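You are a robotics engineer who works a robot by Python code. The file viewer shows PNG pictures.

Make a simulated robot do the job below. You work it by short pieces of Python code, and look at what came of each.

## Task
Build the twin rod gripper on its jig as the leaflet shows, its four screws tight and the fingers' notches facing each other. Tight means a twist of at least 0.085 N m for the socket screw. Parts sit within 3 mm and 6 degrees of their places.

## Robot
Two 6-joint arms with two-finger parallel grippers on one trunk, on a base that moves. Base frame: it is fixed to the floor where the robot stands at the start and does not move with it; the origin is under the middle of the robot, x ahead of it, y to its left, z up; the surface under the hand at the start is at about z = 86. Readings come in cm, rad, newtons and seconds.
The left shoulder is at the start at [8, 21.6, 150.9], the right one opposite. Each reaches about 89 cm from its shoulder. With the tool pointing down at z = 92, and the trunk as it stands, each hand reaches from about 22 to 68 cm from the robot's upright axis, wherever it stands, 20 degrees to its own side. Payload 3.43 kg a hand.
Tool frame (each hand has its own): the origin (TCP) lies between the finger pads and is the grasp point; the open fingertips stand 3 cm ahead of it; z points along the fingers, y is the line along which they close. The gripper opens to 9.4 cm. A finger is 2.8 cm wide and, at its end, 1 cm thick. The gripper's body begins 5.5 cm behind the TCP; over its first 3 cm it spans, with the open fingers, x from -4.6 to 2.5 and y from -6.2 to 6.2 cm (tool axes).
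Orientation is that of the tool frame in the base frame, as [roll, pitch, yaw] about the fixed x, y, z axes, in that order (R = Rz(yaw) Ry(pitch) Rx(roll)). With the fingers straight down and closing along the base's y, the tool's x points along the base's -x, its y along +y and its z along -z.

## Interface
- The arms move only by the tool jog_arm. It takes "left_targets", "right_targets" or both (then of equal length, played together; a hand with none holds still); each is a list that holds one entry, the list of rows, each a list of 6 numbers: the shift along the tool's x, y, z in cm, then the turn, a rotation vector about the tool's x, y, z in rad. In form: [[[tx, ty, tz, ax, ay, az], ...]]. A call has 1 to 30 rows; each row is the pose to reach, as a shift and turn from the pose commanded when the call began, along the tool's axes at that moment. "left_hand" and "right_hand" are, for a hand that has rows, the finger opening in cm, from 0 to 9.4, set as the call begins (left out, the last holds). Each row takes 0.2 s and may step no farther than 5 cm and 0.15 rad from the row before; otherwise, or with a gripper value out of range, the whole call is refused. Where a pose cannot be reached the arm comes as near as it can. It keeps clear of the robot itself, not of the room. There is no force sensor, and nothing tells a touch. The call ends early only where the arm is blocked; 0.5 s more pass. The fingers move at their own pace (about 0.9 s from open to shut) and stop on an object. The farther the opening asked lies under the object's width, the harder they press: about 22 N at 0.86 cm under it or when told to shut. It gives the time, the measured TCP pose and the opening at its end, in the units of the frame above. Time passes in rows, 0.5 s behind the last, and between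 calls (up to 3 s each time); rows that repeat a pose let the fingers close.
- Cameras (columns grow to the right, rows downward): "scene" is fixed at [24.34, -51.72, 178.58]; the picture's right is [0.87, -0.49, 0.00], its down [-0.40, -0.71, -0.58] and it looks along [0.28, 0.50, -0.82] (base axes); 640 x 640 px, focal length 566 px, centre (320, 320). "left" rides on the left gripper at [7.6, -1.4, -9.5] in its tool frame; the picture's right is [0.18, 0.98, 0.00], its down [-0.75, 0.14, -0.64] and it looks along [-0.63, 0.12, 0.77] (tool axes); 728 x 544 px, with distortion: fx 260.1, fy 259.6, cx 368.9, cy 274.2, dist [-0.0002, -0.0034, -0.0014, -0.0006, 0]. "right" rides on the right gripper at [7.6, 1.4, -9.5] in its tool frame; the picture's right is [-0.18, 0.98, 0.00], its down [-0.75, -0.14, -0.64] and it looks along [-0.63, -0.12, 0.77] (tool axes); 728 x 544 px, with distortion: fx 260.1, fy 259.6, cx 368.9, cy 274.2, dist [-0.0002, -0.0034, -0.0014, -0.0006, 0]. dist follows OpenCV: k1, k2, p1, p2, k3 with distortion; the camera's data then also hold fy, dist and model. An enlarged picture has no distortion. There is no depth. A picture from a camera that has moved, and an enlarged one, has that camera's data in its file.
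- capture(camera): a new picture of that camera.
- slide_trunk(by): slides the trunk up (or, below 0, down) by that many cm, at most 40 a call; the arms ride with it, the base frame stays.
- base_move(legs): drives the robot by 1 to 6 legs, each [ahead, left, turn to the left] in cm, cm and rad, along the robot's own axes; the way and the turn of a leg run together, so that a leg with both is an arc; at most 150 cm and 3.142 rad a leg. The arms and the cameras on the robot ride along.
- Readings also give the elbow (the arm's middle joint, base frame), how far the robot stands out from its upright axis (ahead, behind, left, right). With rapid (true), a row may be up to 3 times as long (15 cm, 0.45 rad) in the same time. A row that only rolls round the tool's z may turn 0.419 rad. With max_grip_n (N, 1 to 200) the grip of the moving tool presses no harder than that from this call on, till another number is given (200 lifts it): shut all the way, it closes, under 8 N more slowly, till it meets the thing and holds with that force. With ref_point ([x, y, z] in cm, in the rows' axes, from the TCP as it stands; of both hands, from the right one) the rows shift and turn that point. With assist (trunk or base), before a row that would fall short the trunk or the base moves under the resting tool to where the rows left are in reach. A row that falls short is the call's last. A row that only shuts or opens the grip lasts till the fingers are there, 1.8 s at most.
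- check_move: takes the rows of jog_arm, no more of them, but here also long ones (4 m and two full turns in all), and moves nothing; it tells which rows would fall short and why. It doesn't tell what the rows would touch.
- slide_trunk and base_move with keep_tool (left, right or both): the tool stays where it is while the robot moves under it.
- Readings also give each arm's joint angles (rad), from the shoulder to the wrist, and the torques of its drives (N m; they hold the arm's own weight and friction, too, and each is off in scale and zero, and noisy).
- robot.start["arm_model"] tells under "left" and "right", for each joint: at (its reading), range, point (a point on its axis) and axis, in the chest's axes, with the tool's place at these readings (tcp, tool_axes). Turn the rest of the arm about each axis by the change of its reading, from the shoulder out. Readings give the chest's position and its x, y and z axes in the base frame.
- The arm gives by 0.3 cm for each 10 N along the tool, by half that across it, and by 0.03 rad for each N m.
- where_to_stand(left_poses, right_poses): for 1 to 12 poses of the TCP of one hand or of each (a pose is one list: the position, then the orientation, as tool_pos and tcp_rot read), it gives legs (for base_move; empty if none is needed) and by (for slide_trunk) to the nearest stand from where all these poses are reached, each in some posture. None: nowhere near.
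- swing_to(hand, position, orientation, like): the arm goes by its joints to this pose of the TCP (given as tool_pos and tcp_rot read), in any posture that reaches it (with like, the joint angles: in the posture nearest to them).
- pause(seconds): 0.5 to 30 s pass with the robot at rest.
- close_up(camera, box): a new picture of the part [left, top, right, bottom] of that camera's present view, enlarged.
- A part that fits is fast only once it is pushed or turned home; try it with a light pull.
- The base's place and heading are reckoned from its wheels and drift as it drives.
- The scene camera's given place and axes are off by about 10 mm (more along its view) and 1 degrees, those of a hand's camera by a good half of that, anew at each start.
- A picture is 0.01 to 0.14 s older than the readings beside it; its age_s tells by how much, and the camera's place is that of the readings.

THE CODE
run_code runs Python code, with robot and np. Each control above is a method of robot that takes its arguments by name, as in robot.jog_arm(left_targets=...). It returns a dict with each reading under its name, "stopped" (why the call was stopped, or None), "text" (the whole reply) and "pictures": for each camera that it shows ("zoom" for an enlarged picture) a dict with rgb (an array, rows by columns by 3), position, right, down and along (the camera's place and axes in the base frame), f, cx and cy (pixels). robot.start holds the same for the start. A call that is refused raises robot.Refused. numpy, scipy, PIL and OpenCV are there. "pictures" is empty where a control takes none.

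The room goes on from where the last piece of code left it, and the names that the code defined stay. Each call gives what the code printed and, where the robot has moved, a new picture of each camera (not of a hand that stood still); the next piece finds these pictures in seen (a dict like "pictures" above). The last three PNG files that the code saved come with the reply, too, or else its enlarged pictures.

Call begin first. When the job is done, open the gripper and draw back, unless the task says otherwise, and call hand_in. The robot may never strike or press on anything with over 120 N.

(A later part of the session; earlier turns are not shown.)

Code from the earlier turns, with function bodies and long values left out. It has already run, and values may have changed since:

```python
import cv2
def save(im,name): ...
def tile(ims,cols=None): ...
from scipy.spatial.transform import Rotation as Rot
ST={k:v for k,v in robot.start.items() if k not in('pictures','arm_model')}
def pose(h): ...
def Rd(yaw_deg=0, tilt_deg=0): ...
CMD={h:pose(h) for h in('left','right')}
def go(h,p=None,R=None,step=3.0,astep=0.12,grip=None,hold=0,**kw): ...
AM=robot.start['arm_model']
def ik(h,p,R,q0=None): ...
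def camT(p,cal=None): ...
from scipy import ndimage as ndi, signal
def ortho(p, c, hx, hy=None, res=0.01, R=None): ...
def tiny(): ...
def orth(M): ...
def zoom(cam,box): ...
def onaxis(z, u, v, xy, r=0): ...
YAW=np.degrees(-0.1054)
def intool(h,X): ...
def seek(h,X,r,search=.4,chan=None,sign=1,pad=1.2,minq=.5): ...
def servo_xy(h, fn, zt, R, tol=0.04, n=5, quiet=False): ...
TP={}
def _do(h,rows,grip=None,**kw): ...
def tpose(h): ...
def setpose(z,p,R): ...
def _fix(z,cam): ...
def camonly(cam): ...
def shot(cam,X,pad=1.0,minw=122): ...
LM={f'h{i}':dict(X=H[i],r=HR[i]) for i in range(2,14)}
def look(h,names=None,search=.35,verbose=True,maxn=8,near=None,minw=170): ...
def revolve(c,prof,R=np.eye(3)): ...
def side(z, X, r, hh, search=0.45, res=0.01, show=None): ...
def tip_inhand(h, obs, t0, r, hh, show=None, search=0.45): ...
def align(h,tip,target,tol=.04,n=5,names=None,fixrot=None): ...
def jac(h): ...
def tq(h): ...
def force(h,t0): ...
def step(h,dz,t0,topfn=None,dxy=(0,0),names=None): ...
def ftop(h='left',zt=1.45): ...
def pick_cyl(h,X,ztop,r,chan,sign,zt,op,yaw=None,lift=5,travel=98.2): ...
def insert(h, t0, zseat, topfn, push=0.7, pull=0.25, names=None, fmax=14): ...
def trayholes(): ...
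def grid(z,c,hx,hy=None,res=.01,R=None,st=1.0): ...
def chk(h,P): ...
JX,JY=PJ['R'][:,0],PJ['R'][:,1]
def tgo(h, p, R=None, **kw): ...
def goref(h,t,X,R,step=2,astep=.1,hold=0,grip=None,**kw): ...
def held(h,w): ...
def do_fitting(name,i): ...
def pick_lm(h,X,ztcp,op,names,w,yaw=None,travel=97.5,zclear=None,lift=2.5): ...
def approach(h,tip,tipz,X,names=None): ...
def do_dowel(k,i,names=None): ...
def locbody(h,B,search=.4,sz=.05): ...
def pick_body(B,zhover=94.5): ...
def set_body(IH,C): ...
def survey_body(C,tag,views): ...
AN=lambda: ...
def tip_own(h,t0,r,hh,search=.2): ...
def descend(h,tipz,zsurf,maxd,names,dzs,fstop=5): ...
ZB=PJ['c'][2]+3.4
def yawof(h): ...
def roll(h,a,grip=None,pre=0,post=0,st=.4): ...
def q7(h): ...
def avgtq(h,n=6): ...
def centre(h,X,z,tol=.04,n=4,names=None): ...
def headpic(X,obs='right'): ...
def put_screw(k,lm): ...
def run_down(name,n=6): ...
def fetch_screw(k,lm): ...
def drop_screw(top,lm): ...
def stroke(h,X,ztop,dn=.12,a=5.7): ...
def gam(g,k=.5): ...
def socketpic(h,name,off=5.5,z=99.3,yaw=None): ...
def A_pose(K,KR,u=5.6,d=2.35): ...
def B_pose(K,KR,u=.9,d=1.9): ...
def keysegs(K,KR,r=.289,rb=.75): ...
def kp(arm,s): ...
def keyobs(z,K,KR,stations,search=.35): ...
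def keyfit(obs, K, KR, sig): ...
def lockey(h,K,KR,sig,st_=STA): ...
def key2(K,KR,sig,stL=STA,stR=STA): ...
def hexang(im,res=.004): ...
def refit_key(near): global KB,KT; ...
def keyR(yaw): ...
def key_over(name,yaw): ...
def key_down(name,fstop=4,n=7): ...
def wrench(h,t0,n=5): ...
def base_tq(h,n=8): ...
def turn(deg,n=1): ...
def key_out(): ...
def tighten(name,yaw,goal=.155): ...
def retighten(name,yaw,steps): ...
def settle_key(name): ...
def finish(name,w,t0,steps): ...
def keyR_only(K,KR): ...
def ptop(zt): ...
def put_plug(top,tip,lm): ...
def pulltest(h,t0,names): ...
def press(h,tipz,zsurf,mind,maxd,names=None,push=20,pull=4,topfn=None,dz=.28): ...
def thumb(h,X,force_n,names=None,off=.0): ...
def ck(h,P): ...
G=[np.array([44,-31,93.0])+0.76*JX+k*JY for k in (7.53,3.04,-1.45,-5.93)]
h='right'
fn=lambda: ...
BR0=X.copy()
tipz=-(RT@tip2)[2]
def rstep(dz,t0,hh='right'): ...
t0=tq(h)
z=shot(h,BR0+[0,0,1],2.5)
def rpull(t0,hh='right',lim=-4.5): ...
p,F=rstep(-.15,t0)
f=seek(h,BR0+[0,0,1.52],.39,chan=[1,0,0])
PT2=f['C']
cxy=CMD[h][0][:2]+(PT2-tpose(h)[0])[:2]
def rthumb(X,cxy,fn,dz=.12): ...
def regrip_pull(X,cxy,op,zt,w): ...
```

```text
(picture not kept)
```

```python
LM['bpR']={'X':PT2.copy(),'r':.39,'chan':[1,0,0]}
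go(h,np.r_[cxy,101.5],step=1,grip=6); go(h,[51,-1,101.5],Rd(YAW),step=2,hold=2)
look(h,AN())
SH=[]
for nm in ('bpR','bpL'):
    c=np.r_[LM[nm]['X'][:2],ZB]; z=shot(h,c,4.2)
    im,Xs,ok=ortho(z,c,4.2,3.6,.012,np.c_[JX,JY,[0,0,1.]]); SH.append(im)
save(tile(SH),'o.png')
```

```text
look right: n=6 max=1.4 d=[-0.089  0.027  0.024] [-0.001 -0.001  0.002] tcp=[ 50.881  -0.813 101.474]
at 1819 s; pictures: scene, right, o.png
```

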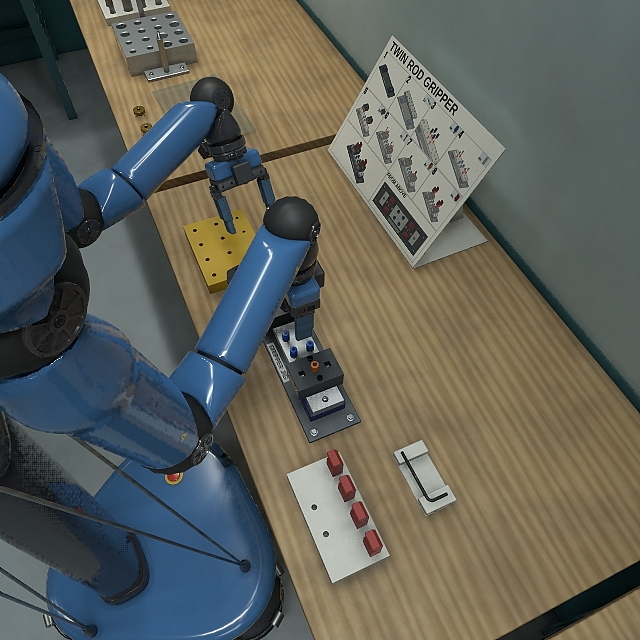

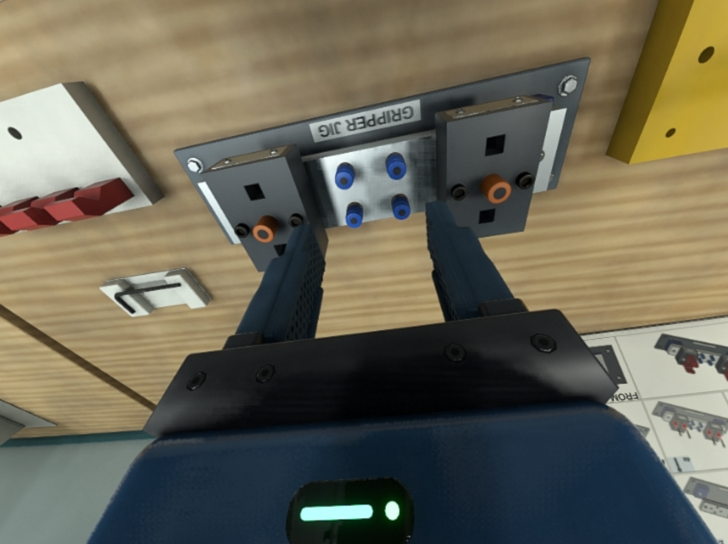

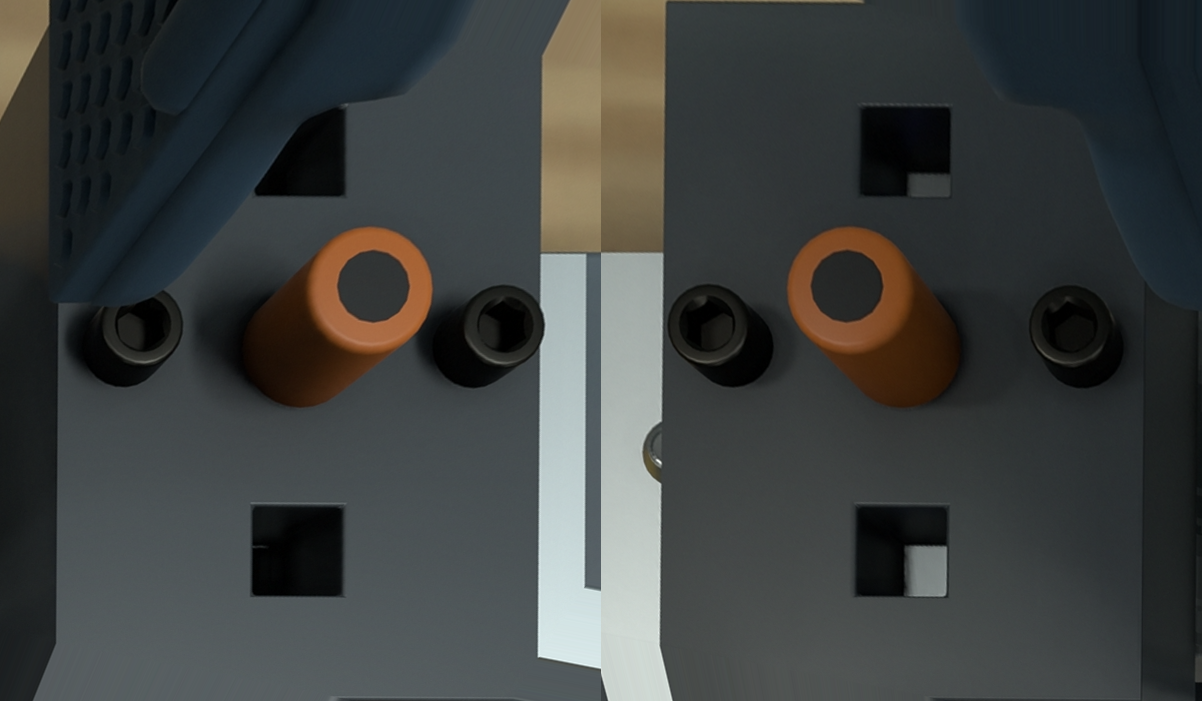

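```python
cR=np.r_[LM['bpR']['X'][:2],ZB]; cL=np.r_[LM['bpL']['X'][:2],ZB]
SL={'RB':cR+2.4*JX,'RF':cR-2.4*JX+.02*JY,'LB':cL+2.4*JX-.06*JY,'LF':cL-2.4*JX-.01*JY}; print(SL)
z1=zoom('scene',[325,30,505,210]); z2=zoom('scene',[355,150,475,270])
save(tile([z1['rgb'],z2['rgb']]),'o.png')
import glob,os
print(sorted([f for f in glob.glob('*.png') if not f[0].isdigit()]))
```

```text
{'RB': array([52.72 , -8.724, 93.98 ]), 'RF': array([47.949, -8.199, 93.98 ]), 'LB': array([54.411,  6.831, 93.98 ]), 'LF': array([49.643,  7.386, 93.98 ])}
['a.png', 'b.png', 'fail.png', 'leaf.png', 'o.png', 'r.png', 's.png', 't.png']
at 1819 s; pictures: o.png
```

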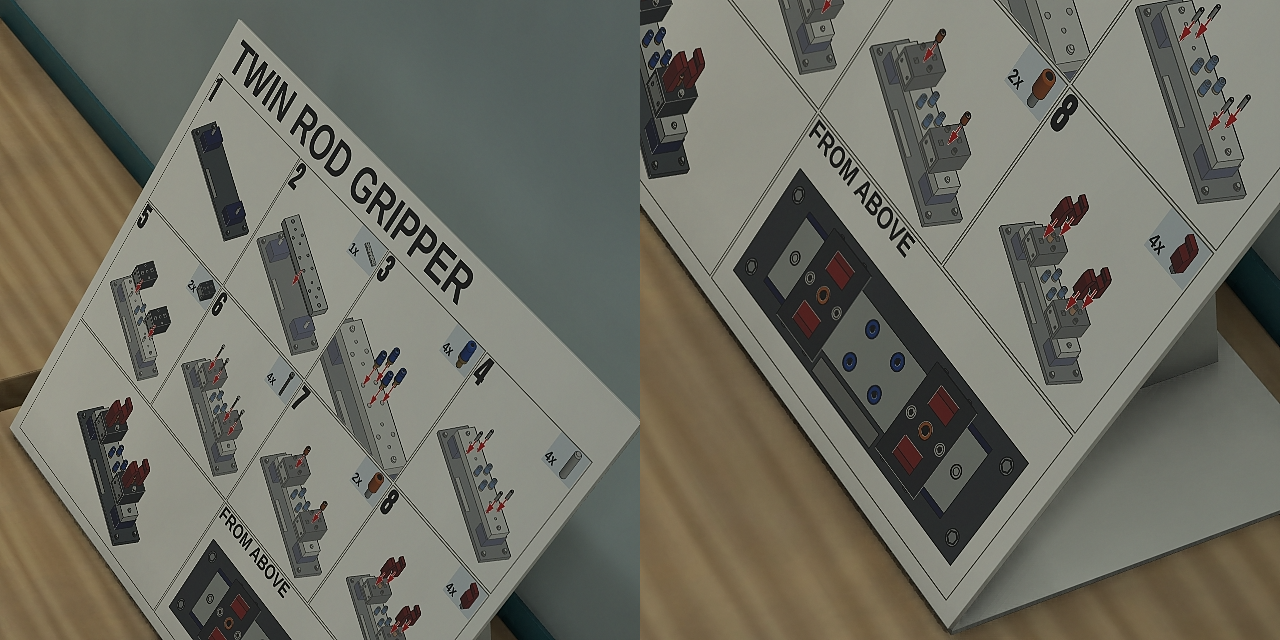

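```python
go(h,[48,-14,101.5],Rd(YAW),step=2.5); go(h,np.r_[G[0][:2],100],step=2.5,grip=3.1); go(h,np.r_[G[0][:2],97.2],step=1.5,hold=2)
RJ=np.c_[JX,JY,[0,0,1.]]
z=shot(h,G[0],2.2); 
SH=[grid(z,G[0],2,2,.008,RJ,.5),z['rgb']]
save(tile(SH),'o.png'); print(pose(h))
```

```text
(array([ 45.49, -23.61,  97.03]), array([[-0.995,  0.101, -0.002],
       [ 0.101,  0.995, -0.   ],
       [ 0.002, -0.001, -1.   ]]))
at 1823 s; pictures: scene, right, o.png
```

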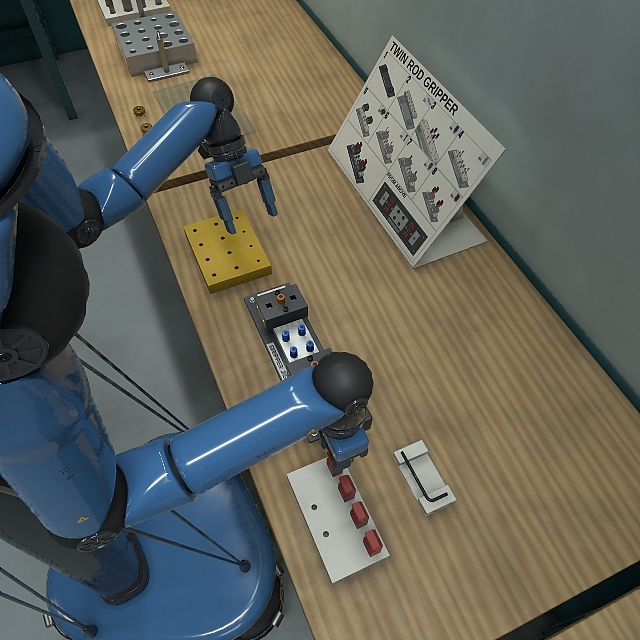

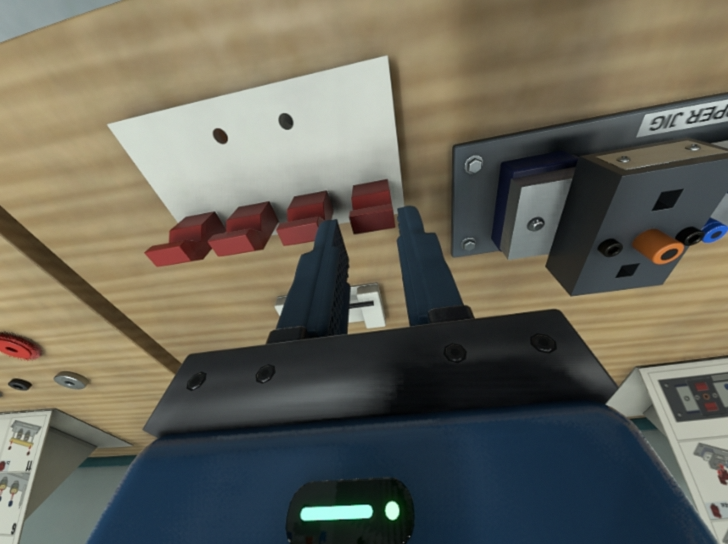

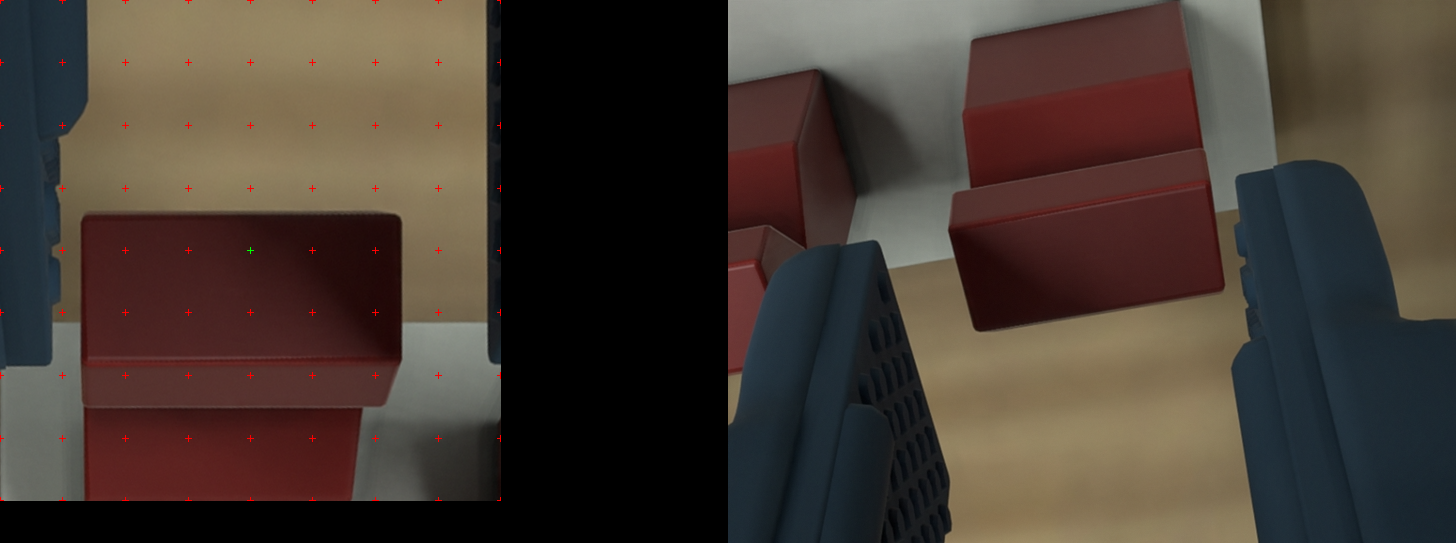

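```python
def ftop(h,X,Rp,show=None,ys=True):
    z=shot(h,X,1.9); res=.008; im,_,_=ortho(z,X,1.6,1.9,res,Rp); g=ndi.gaussian_filter(im.astype(float),(1.2,1.2,0))
    n,m=im.shape[0]//2,im.shape[1]//2; xs=-(np.arange(im.shape[0])-n)*res; yv=-(np.arange(im.shape[1])-m)*res
    gx=np.linalg.norm(np.gradient(g,axis=0),axis=2); gy=np.linalg.norm(np.gradient(g,axis=1),axis=2)
    def pk(pr,co,c,w):
        k=np.where(abs(co-c)<w)[0]; j=k[pr[k].argmax()]; kk=np.arange(j-3,j+4); return (pr[kk]**2*co[kk]).sum()/(pr[kk]**2).sum()
    xb=[pk(np.median(gx[:,(yv>a)&(yv<b)],1),xs,.3,.4) for a,b in((-.8,-.2),(.2,.8))]
    x=np.mean(xb); sel=(xs<x-.2)&(xs>x-.9); pr=np.median(gy[sel],0)
    yp,ym=pk(pr,yv,1.27,.22),pk(pr,yv,-1.27,.22)
    if show is not None:
        im=im.copy(); cv2.rectangle(im,(int(m-yp/res),int(n-x/res)),(int(m-ym/res),int(n-(x-1.18)/res)),(0,255,0),1); show.append(im)
    return dict(C=X+Rp[:,0]*(x-.29)+Rp[:,1]*((yp+ym)/2 if ys else 0),w=yp-ym,yaw=np.degrees((xb[0]-xb[1])/1.0))
SH=[]; g=G[0]
fn=lambda: ftop(h,g,RJ,SH)['C']
print(ftop(h,g,RJ)); servo_xy(h,fn,None,None,tol=.06,n=3)
go(h,np.r_[CMD[h][0][:2],93+1.65],step=.7,hold=2); print(ftop(h,g,RJ))
servo_xy(h,fn,None,None,tol=.06,n=2)
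z=shot(h,g,3.5); save(tile([SH[0],SH[-1],z['rgb']]),'o.png'); print(pose(h))
```

```text
{'C': array([ 45.569, -23.521,  93.002]), 'w': np.float64(2.566534953196563), 'yaw': np.float64(-0.40870779691873)}
   xy err [0.079 0.089] z 97.03
   xy err [ 0.055 -0.078] z 97.19
   xy err [ 0.055 -0.092] z 97.19
   xy err [-0.031  0.021] z 97.15
{'C': array([ 45.599, -23.7  ,  93.002]), 'w': np.float64(2.542586943549911), 'yaw': np.float64(-0.06440145500778025)}
   xy err [0.029 0.03 ] z 94.67
(array([ 45.57, -23.73,  94.67]), array([[-0.995,  0.103, -0.002],
       [ 0.103,  0.995, -0.   ],
       [ 0.002, -0.001, -1.   ]]))
at 1826 s; pictures: scene, right
```

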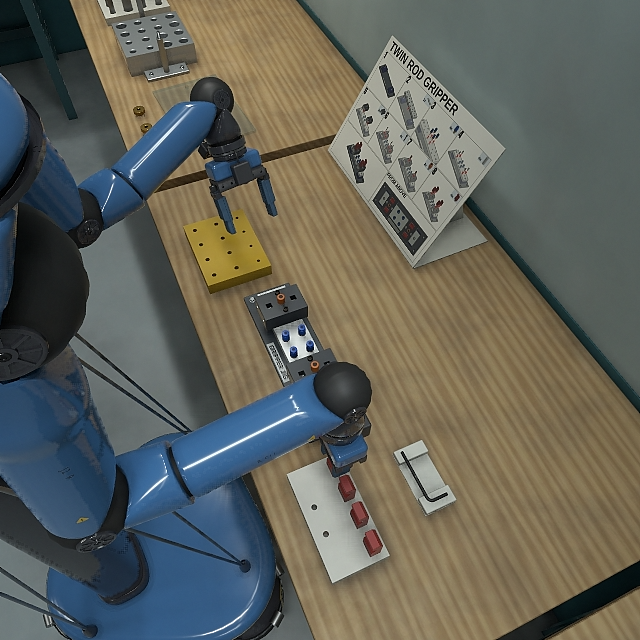

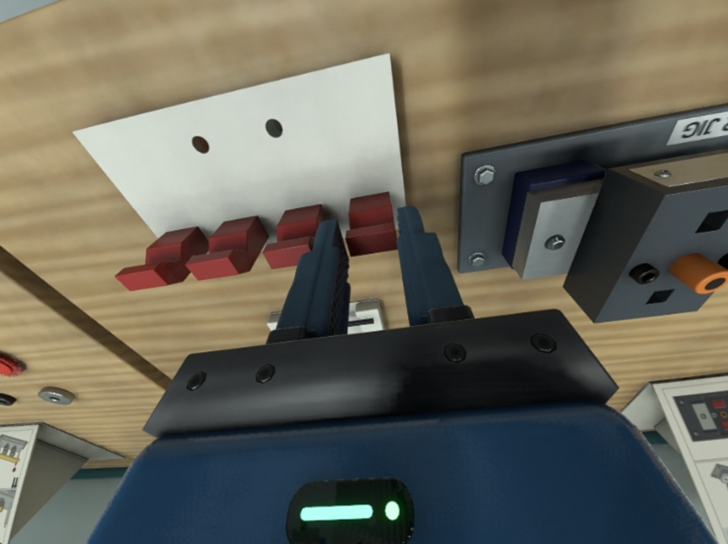

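```python
p,R=pose(h); f0=ftop(h,g,RJ); print(R.T@(f0['C']-p))
go(h,grip=0,hold=6); GW=ST[h+'_grip_width']; print('grip',GW)
p,R=pose(h); SH=[]; f1=ftop(h,g,RJ,SH); ft=R.T@(f1['C']-p); print('top in tool',ft,f1['w'])
t0=tq(h)
go(h,CMD[h][0]+[0,0,.6],step=.3,hold=1); print(force(h,t0))
go(h,CMD[h][0]+[0,0,1.4],step=.5); go(h,np.r_[CMD[h][0][:2],102.6],step=1.5,hold=2); held(h,GW)
p,R=pose(h); f2=ftop(h,p+R@ft,RJ,SH); print('top in tool',R.T@(f2['C']-p),f2['w'])
z=shot(h,p+R@[0,0,4],3.5); save(tile([SH[0],SH[1],z['rgb'][:,100:600]]),'o.png')
```

```text
[-0.029  0.034  1.668]
grip 2.49
top in tool [-0.063  0.002  1.638] 2.6493188721155967
[ 0.434  0.398 -0.888]
top in tool [-0.062 -0.03   1.638] 2.7185952038941066
at 1831 s; pictures: scene, right, o.png
```

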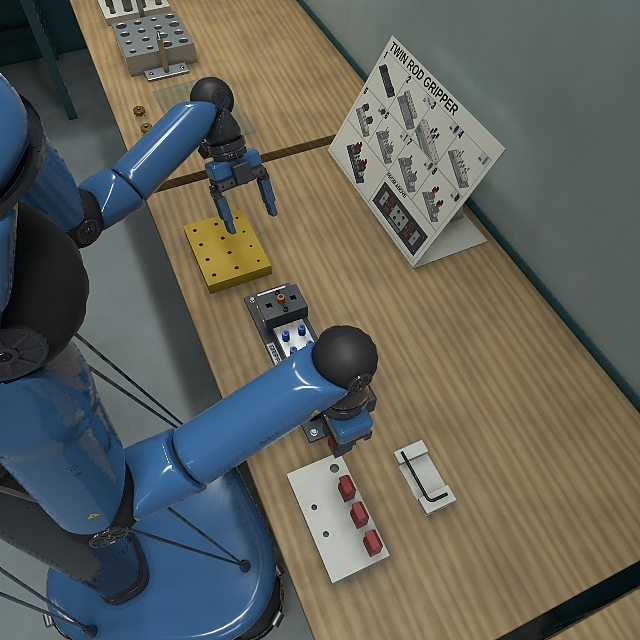

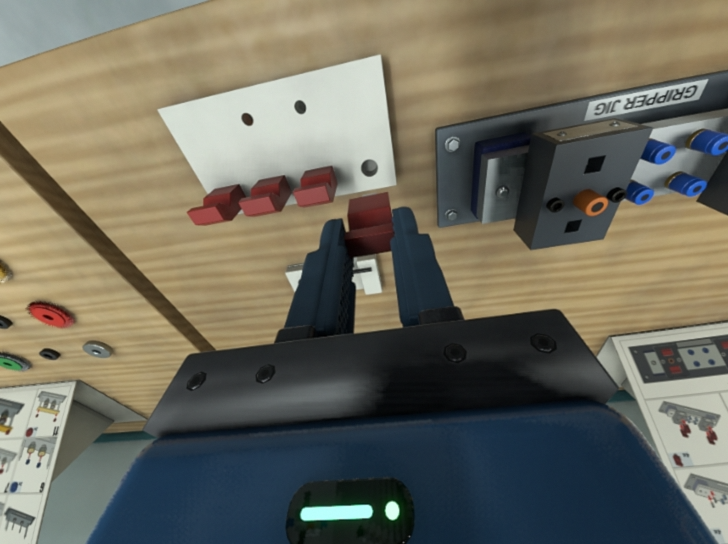

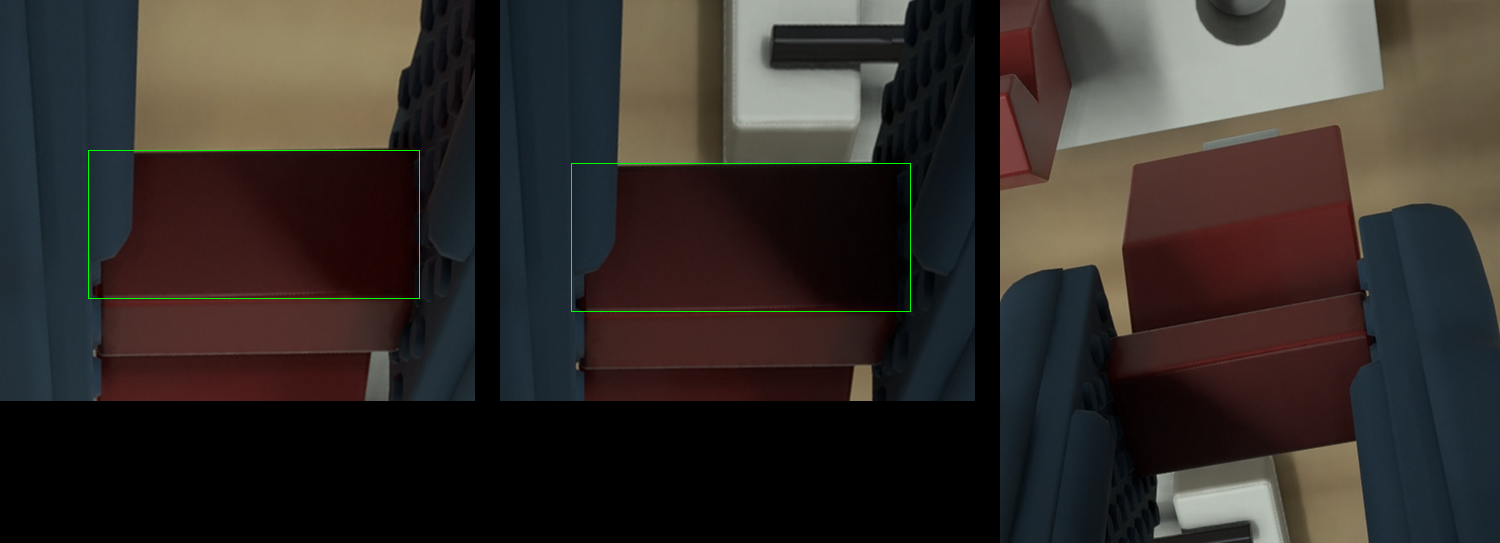

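```python
S=SL['LB']; out=S+3.2*JX
P=[np.r_[56.5,-20,102.6],np.r_[57.2,-8,102.6],np.r_[out[:2],102.6]]
print(ck(h,[(p,Rd(YAW)) for p in P]))
for p in P: go(h,p,Rd(YAW),step=2)
go(h,hold=2); held(h,GW)
look(h,AN())
try: look('left')
except RuntimeError as e: print(e)
p,R=tpose(h); Xp=p+R@(ft+[0,0,5.6]); 
z=shot('left',p+R@(ft+[0,0,3.5]),4)
Rv=np.c_[[0,0,1.],JX,np.cross([0,0,1.],JX)]
SH=[grid(z,p+R@(ft+[0,0,4]),3.2,2.2,.012,Rv,.5), z['rgb']]
save(tile(SH),'o.png')
```

```text
ok
  look right: n=6 max=2.6 d=[-0.146  0.138 -0.035] [0.001 0.    0.   ] tcp=[ 57.404   6.728 102.495]
  look left: n=3 max=0.4 d=[ 0.035 -0.013  0.029] [-0.  0.  0.] tcp=[ 54.755  25.017 101.029]
at 1838 s; pictures: scene, right, o.png
```

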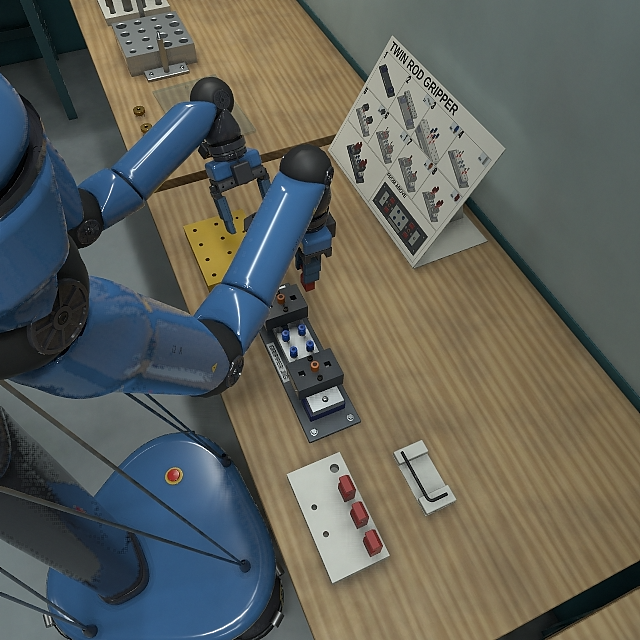

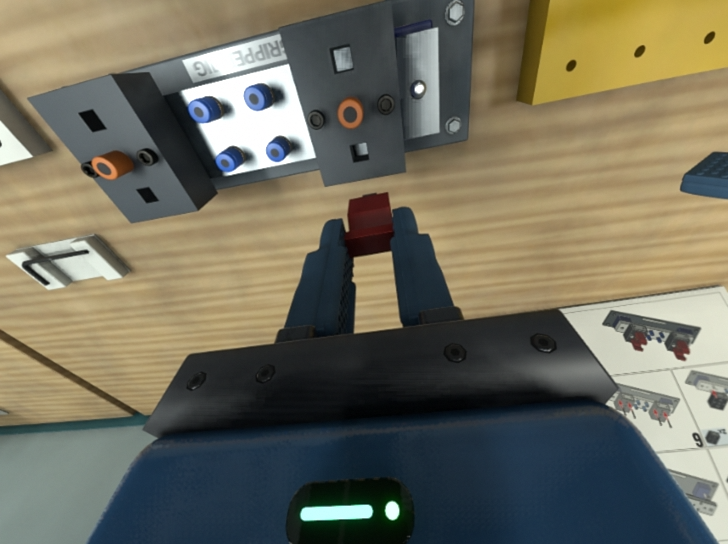

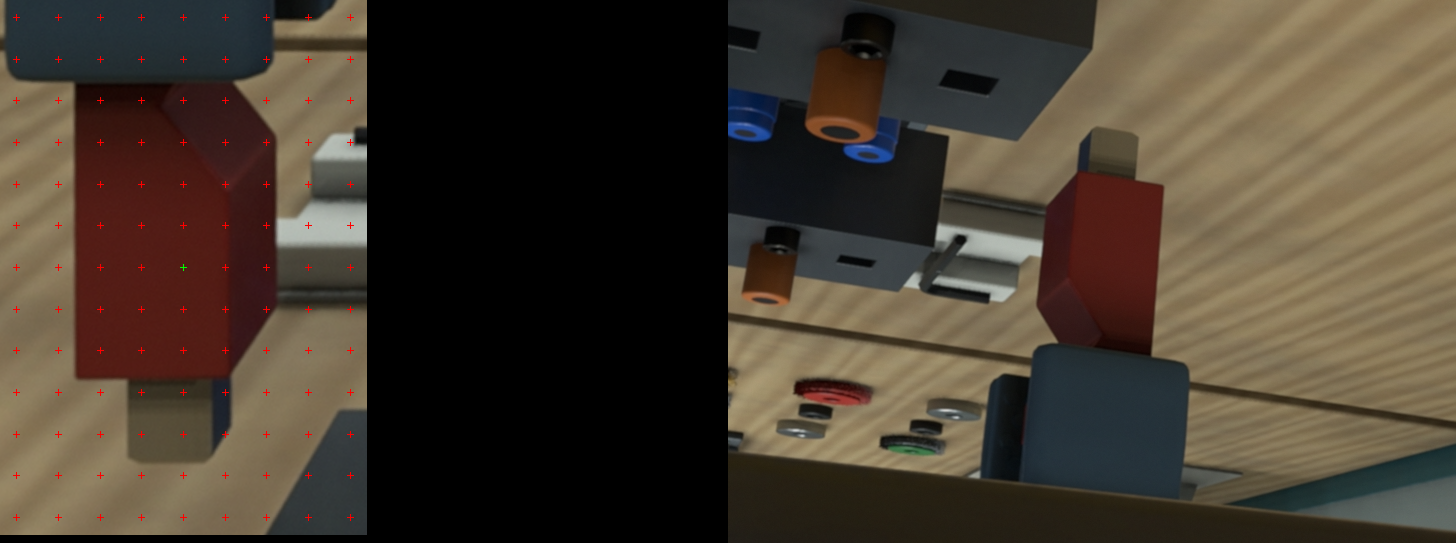

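```python
def peg_x(ft,SH):
    p,R=tpose(h); t=ft+[0,0,5.65]; X=p+R@t; z=shot('left',X,1.5); o,_=camT(z); d=X-o; d[2]=0; d/=np.linalg.norm(d)
    r=.5*(abs(d@R[:,0])+abs(d@R[:,1])); s=side(z,X,r,.22,search=.3,show=SH); dx=s['off']/(s['lat']@R[:,0])
    print('  peg side: r',round(r,3),round(s['r'],3),'s',round(s['s'],1),'dx',round(dx,3)); return t[0]+dx
def body_y(ft,SH):
    # the lower front face of the red finger (tool +x side), its two upright edges
    p,R=tpose(h); X=p+R@(np.array([ft[0],0,ft[2]])+[.9,0,4.1]); z=shot(h,X,1.8); res=.008
    Rv=np.c_[-R[:,2],R[:,1],R[:,0]]; im,_,_=ortho(z,X,2.3,1.8,res,Rv); n,m=im.shape[0]//2,im.shape[1]//2
    f=im.astype(float); red=ndi.gaussian_filter(f[...,0]/(f.sum(2)+10),1.2); pr=np.median(np.abs(np.gradient(red,axis=1))[n-40:n+70],0); yv=-(np.arange(im.shape[1])-m)*res
    def pk(c):
        k=np.where(abs(yv-c)<.25)[0]; j=k[pr[k].argmax()]; kk=np.arange(j-3,j+4); return (pr[kk]**2*yv[kk]).sum()/(pr[kk]**2).sum()
    a,b=pk(1.27),pk(-1.27); im=im.copy()
    for y in(a,b): cv2.line(im,(int(m-y/res),n-40),(int(m-y/res),n+70),(0,255,0),1)
    SH.append(im); print('  front face: y',round((a+b)/2,3),'w',round(a-b,3)); return (a+b)/2
SH=[]; tx=peg_x(ft,SH); ty=body_y(ft,SH); tipF=np.array([tx,ty,ft[2]+6.2]); print(tipF)
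save(tile(SH),'o.png')
```

```text
peg side: r 0.611 0.601 s 15.6 dx -0.05
  front face: y -0.015 w 2.557
[-0.112 -0.015  7.838]
at 1838 s; pictures: o.png
```

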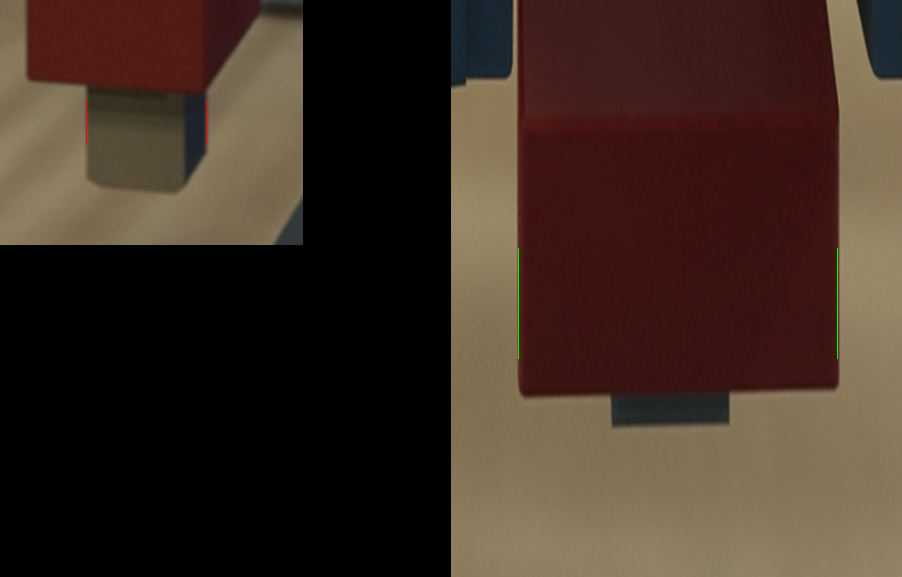

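```python
def line_up(S,tip,R):
    look(h,AN(),verbose=False); tgo(h,np.r_[S[:2]-(R@tip)[:2],S[2]+tip[2]+.65],R,step=1,hold=2); align(h,tip,S,tol=.08,n=2,names=AN())
    p,Rt=tpose(h); print('  rot err',np.round(np.degrees(Rot.from_matrix(Rt@R.T).as_rotvec()),2))
    go(h,CMD[h][0]+[0,0,S[2]+tip[2]+.25-p[2]],step=.25,hold=1); return align(h,tip,S,tol=.04,n=4,names=AN())
def ftop_t(ft):
    p,R=tpose(h); Rp=np.c_[-R[:,0],R[:,1],-R[:,2]]; return np.round(R.T@(ftop(h,p+R@ft,Rp,ys=False)['C']-p),3)
tipF[1]=-.025
line_up(S,tipF,Rd(YAW)); held(h,GW)
t0=tq(h)
for dz in(.2,.2,.2):
    p,R=step(h,-dz,t0,lambda:ftop_t(ft),names=AN())
    if force(h,t0)[2]>4: break
print('depth',S[2]-(p[2]-tipF[2]))
z=shot('left',S+[0,0,1.5],3); save(z['rgb'][::-1,::-1],'o.png')
```

```text
align err [-0.019 -0.039] tip z 94.691 n 6
  rot err [ 0.09 -0.08 -0.33]
   align err [ 0.032 -0.034] tip z 94.238 n 6
   align err [-0.074  0.024] tip z 94.168 n 6
   align err [0.009 0.044] tip z 94.255 n 6
   align err [0.014 0.05 ] tip z 94.22 n 6
   align err [-0.002 -0.063] tip z 94.239 n 6
   cmd z 101.91 true [ 54.328   6.907 101.817] F [-0.1  0.5 -0. ] top [-0.064  0.002  1.638]
   cmd z 101.71 true [ 54.35    6.887 101.658] F [ 0.4 -0.4 -0.6] top [-0.065  0.002  1.638]
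   cmd z 101.51 true [ 54.371   6.88  101.497] F [ 0.4 -0.5 -0.5] top [-0.065  0.002  1.638]
depth 0.31978257959107736
at 1845 s; pictures: scene, right, o.png
```

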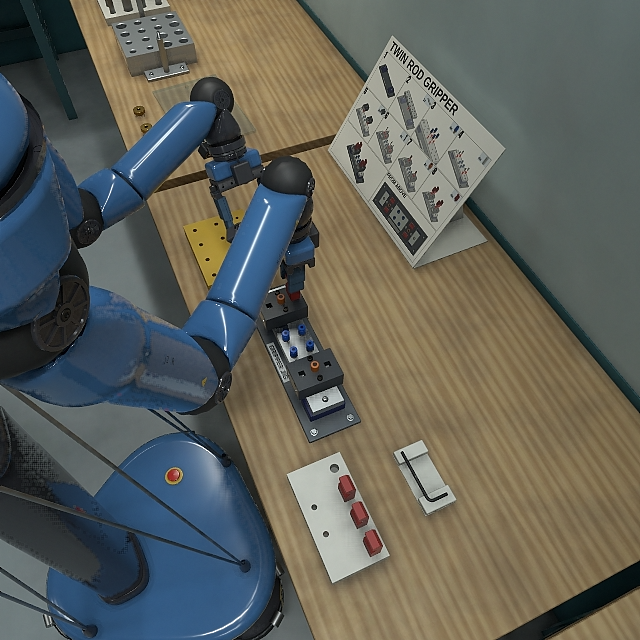

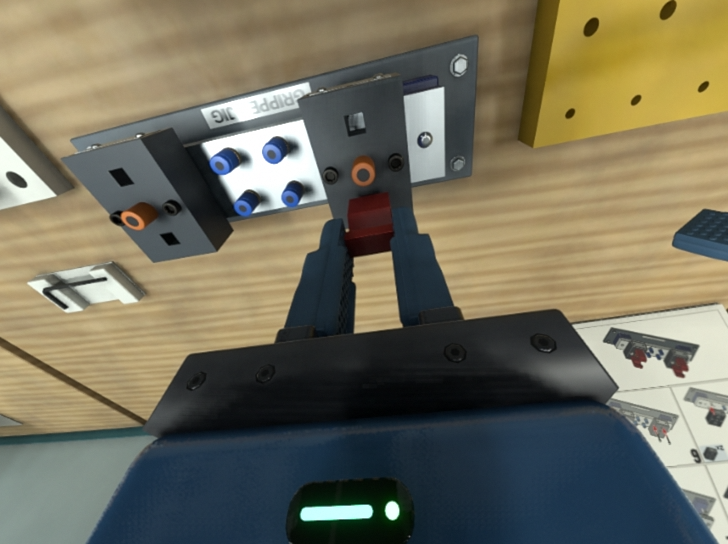

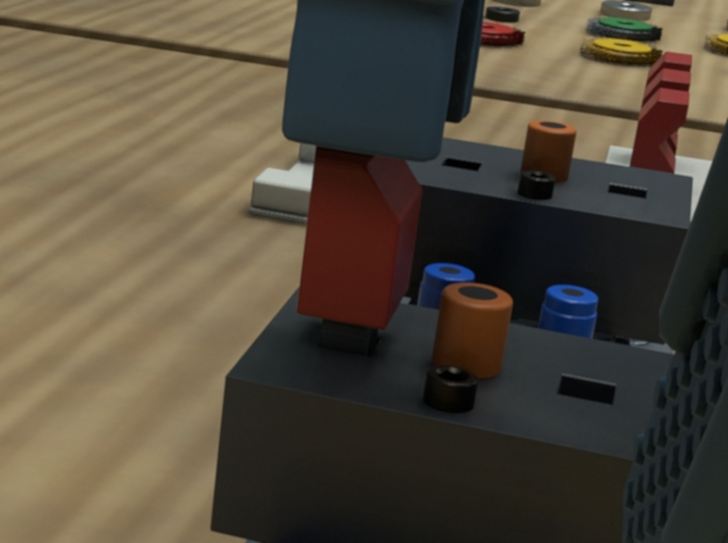

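```python
d=press(h,tipF[2],S[2],.95,1.6,names=AN(),push=16,pull=4,topfn=lambda:ftop_t(ft),dz=.25)
z=shot('left',S+[0,0,1.5],3); save(z['rgb'][::-1,::-1],'o.png')
```

```text
cmd z 101.26 true [ 54.383   6.891 101.278] F [-0.8  0.4  0.4] top [-0.064  0.002  1.638]
   cmd z 101.01 true [ 54.385   6.892 100.997] F [-0.7  0.7 -0.5] top [-0.065  0.002  1.638]
   cmd z 100.76 true [ 54.381   6.891 100.725] F [-1.   0.4 -0.6] top [-0.065  0.002  1.638]
   cmd z 100.51 true [ 54.342   6.855 100.634] F [-0.1  1.6  3.6] top [-0.064  0.002  1.638]
   cmd z 100.26 true [ 54.345   6.871 100.628] F [ 0.5 -2.4  8.9] top [-0.064  0.002  1.638]
   cmd z 100.01 true [ 54.347   6.87  100.626] F [-1.7 -2.  12.5] top [-0.065  0.002  1.638]
  depth 1.192
  pull F -4.5 rise 0.018 FAST
at 1854 s; pictures: scene, right, o.png
```

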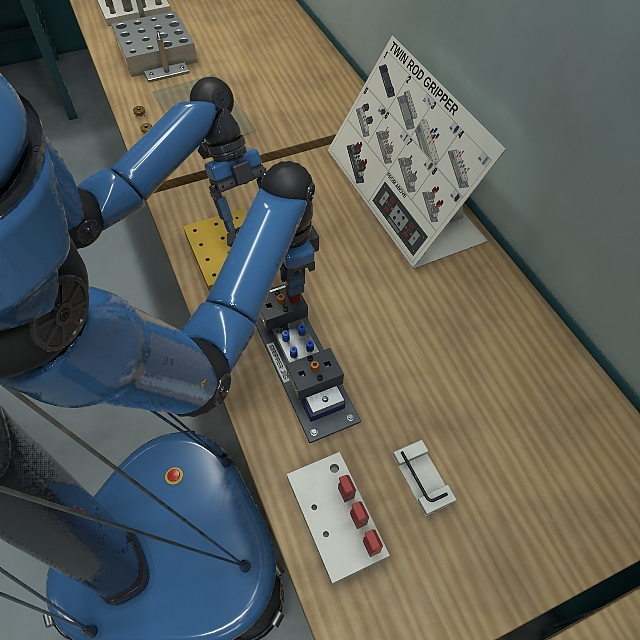

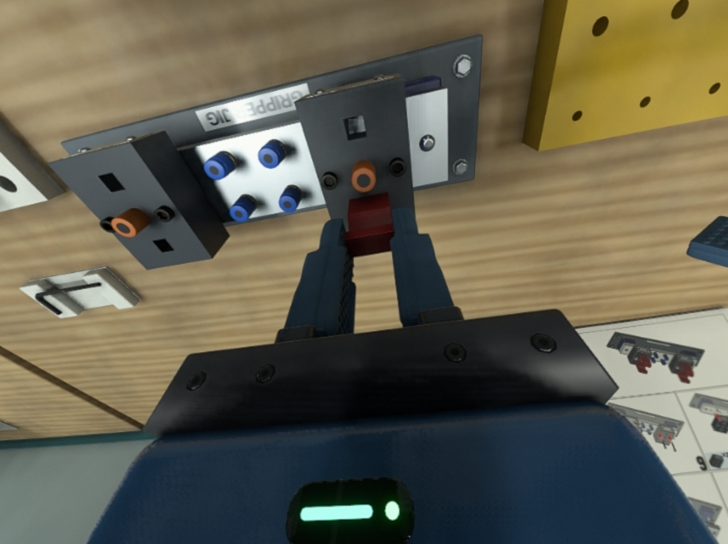

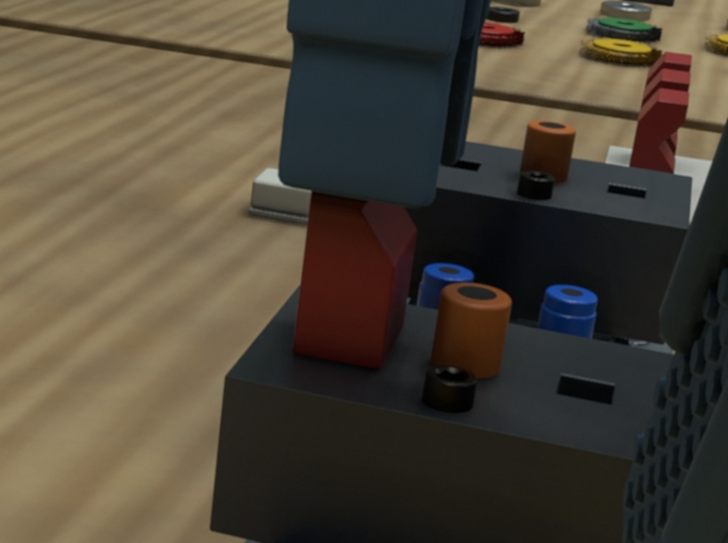

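```python
go(h,grip=3.4,hold=4); go(h,np.r_[CMD[h][0][:2],102.9],step=.8,hold=1)
print(AM[h]['range'], ST['right_joint angles'])
for nm in('LF','RF'):
    for yaw in (174,):
        for q7 in (-3.0,2.8):
            q0=np.array(ST['right_joint angles']); q0[6]=q7
            print(nm,yaw,ik(h,np.r_[SL[nm][:2],102.6],Rd(yaw),q0), ik(h,np.r_[(SL[nm]-3.2*JX)[:2],102.6],Rd(yaw),q0)[1])
z=shot('left',S+[0,0,2.5],4); save(z['rgb'][::-1,::-1],'o.png')
```

```text
[[-1.8675, 1.8675], [-1.15192, 2.16421], [0.0, 0.0], [0.03491, 2.56563], [-2.86234, 2.86234], [-2.00713, 2.00713], [-3.00197, 3.00197]] [-0.677, 0.286, 0.0, 1.607, 0.002, -1.892, 0.792]
LF 174 (array([-0.762,  0.2  ,  0.   ,  1.718,  0.   , -1.918, -2.275]), np.float64(0.08917506836910438)) 0.07221335859701727
LF 174 (array([-0.762,  0.2  ,  0.   ,  1.718,  0.   , -1.918,  4.008]), np.float64(-1.0063732735135114)) -1.0675005328773937
RF 174 (array([-0.436, -0.076,  0.   ,  2.047,  0.   , -1.971, -2.6  ]), np.float64(0.03631588438454347)) 0.03733652613427263
RF 174 (array([-0.436, -0.076,  0.   ,  2.047,  0.   , -1.971,  3.683]), np.float64(-0.6810941136736597)) -0.7382161382650732
at 1857 s; pictures: scene, right, o.png
```

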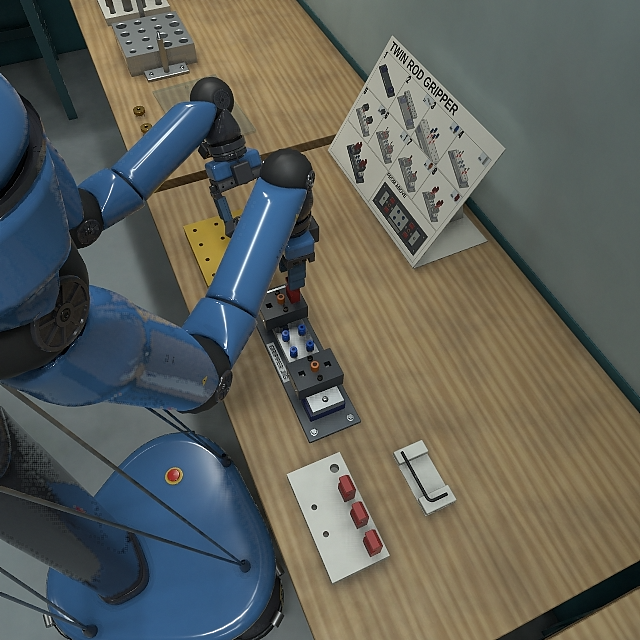

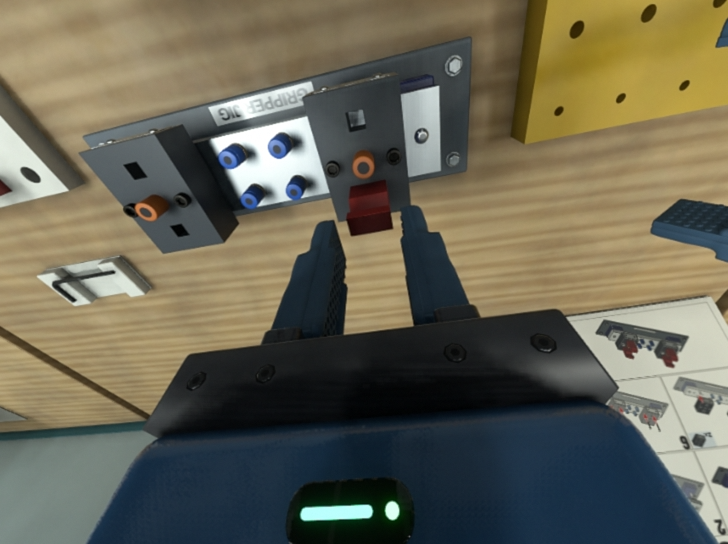

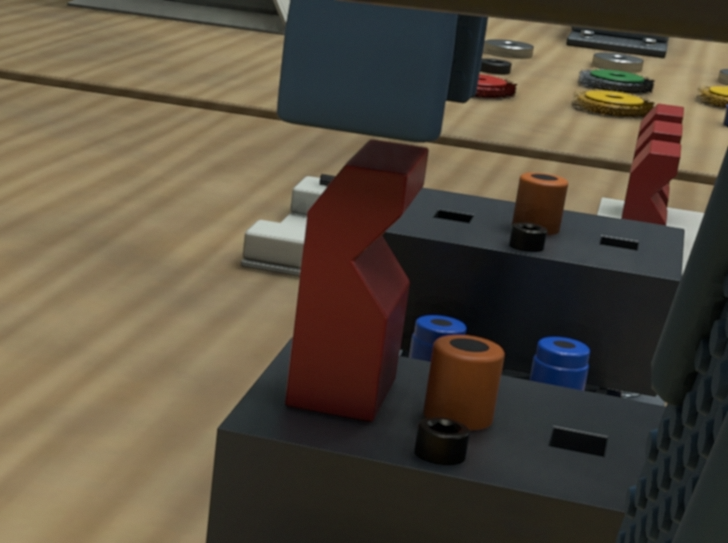

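```python
def pick_finger(g):
    go(h,np.r_[g[:2],99.5],Rd(YAW),step=2.5,grip=3.1); go(h,np.r_[g[:2],97.2],step=1.5,hold=2)
    f=ftop(h,g,RJ); print(' ',f); assert abs(f['w']-2.55)<.08 and abs(f['yaw'])<2.5
    fn=lambda: ftop(h,g,RJ)['C']
    servo_xy(h,fn,None,None,tol=.07,n=3,quiet=True)
    t0=tq(h); go(h,np.r_[CMD[h][0][:2],93+2.7],step=.7,hold=2); servo_xy(h,fn,None,None,tol=.09,n=1,quiet=True)
    go(h,np.r_[CMD[h][0][:2],93+1.62],step=.5,hold=2); print('  F',force(h,t0))
    e=servo_xy(h,fn,None,None,tol=.06,n=3,quiet=True); print('  pick err',e)
    go(h,grip=0,hold=6); held(h,GW)
    p,R=pose(h); ft=R.T@(ftop(h,g,RJ,ys=False)['C']-p); ft[1]=0; print('  top in tool',ft)
    t0=tq(h); go(h,CMD[h][0]+[0,0,.6],step=.3,hold=1); print('  F',force(h,t0))
    go(h,CMD[h][0]+[0,0,1.4],step=.5); go(h,np.r_[CMD[h][0][:2],101.8],step=1.5,hold=2); held(h,GW)
    TP.pop(h,None); print('  after lift',ftop_t(ft)); return ft
go(h,[53,-12,102.7],step=2.5); go(h,[47,-24,101],step=2.5)
ft=pick_finger(G[1]); SH=[]; ty=body_y(ft,SH); save(SH[0],'o.png')
```

```text
{'C': array([ 45.13 , -28.061,  93.001]), 'w': np.float64(2.5880230245111475), 'yaw': np.float64(-1.1554735736841013)}
  F [ 0.05  -0.391 -0.814]
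  pick err [-0.003  0.019]
  top in tool [0.    0.    1.589]
  F [ 0.337 -0.262 -0.231]
  after lift [0.002 0.    1.589]
  front face: y -0.014 w 2.528
at 1870 s; pictures: scene, right, o.png
```

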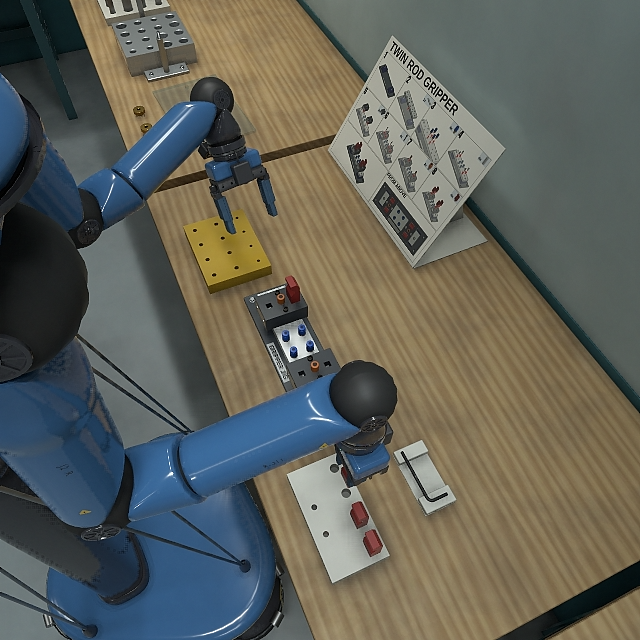

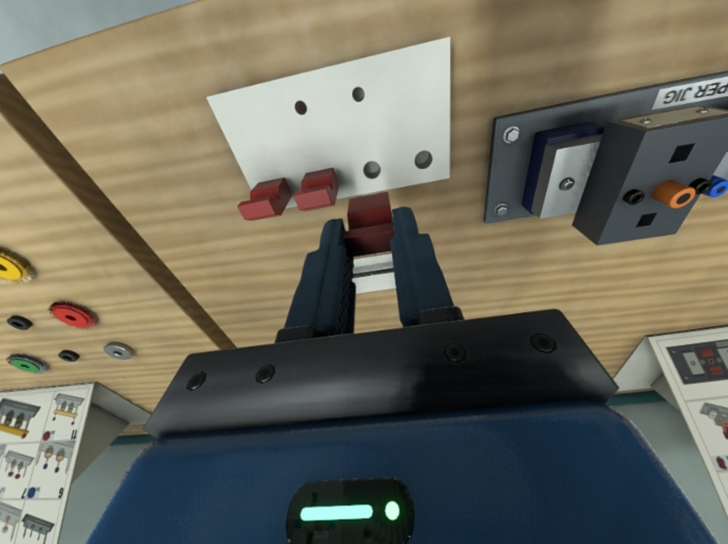

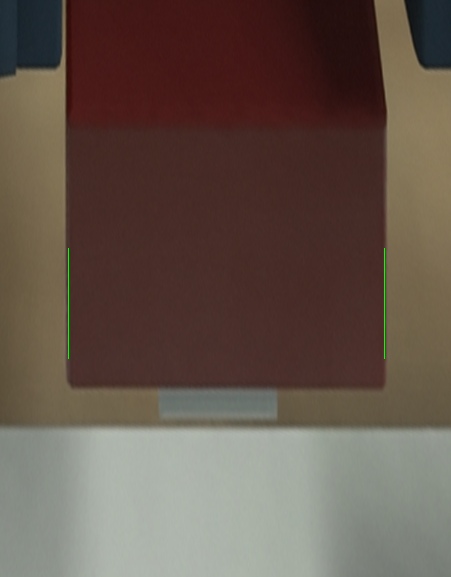

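```python
S=SL['LF']; out=S-3.3*JX; RB180=Rd(YAW+180)
go('left',[49,26,101],step=2,hold=1)
P=[np.r_[44.6,-20,102.0],np.r_[44.3,-10,102.3],np.r_[45,1,102.5]]
print(ck(h,[(p,Rd(YAW)) for p in P]))
for p in P: go(h,p,Rd(YAW),step=2)
go(h,R=Rd(YAW+90),astep=.14); go(h,R=RB180,astep=.14); go(h,np.r_[out[:2],102.6],step=2,hold=2); held(h,GW)
look(h,AN())
try: look('left')
except RuntimeError as e: print(e)
print(ftop_t(ft)); SH=[]; tx=peg_x(ft,SH); ty=body_y(ft,SH); tipF=np.array([tx,ty-.01,ft[2]+6.2]); print(tipF)
p,R=tpose(h); z=shot('left',p+R@(ft+[0,0,3.5]),4); SH.append(z['rgb'][::-1,::-1][:,100:600])
save(tile(SH),'o.png')
```

```text
Traceback (most recent call last):
  File "code123", line 2, in <module>
    go('left',[49,26,101],step=2,hold=1)
    ~~^^^^^^^^^^^^^^^^^^^^^^^^^^^^^^^^^^
  File "code5", line 23, in go
    return path(h,P,grip,**kw)
  File "code6", line 40, in path
    if m<0.012: raise RuntimeError(f'unreachable {a} q={q} m={m}')
                ^^^^^^^^^^^^^^^^^^^^^^^^^^^^^^^^^^^^^^^^^^^^^^^^^^
RuntimeError: unreachable [ 49.  26. 101.] q=[ 0.446 -0.074  0.     1.917  0.493 -2.002 -1.809] m=0.004828494354680579
at 1870 s; pictures: none, as the robot has not moved
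```

```python
go('left',[54.5,25.5,99],step=2); go('left',[49,26,99],step=2,hold=1)
P=[np.r_[44.6,-20,102.0],np.r_[44.3,-10,102.3],np.r_[45,1,102.5]]
print(ck(h,[(p,Rd(YAW)) for p in P]))
for p in P: go(h,p,Rd(YAW),step=2)
go(h,R=Rd(YAW+90),astep=.14); go(h,R=RB180,astep=.14); go(h,np.r_[out[:2],102.6],step=2,hold=2); held(h,GW)
look(h,AN())
try: look('left')
except RuntimeError as e: print(e)
print(ftop_t(ft)); SH=[]; tx=peg_x(ft,SH); ty=body_y(ft,SH); tipF=np.array([tx,ty-.01,ft[2]+6.2]); print(tipF)
p,R=tpose(h); z=shot('left',p+R@(ft+[0,0,3.5]),4); SH.append(z['rgb'][::-1,::-1][:,100:600])
save(tile(SH),'o.png')
```

```text
ok
  look right: n=6 max=2.4 d=[-0.067  0.034 -0.072] [0.001 0.    0.001] tcp=[ 46.223   7.914 102.458]
  look left: n=5 max=0.5 d=[-0.043  0.019  0.012] [-0.     0.     0.001] tcp=[49.317 25.999 99.012]
[0.129 0.    1.589]
  peg side: r 0.533 0.508 s 7.7 dx 0.12
  front face: y -0.022 w 2.554
[ 0.121 -0.032  7.789]
at 1884 s; pictures: scene, right, left, o.png
```

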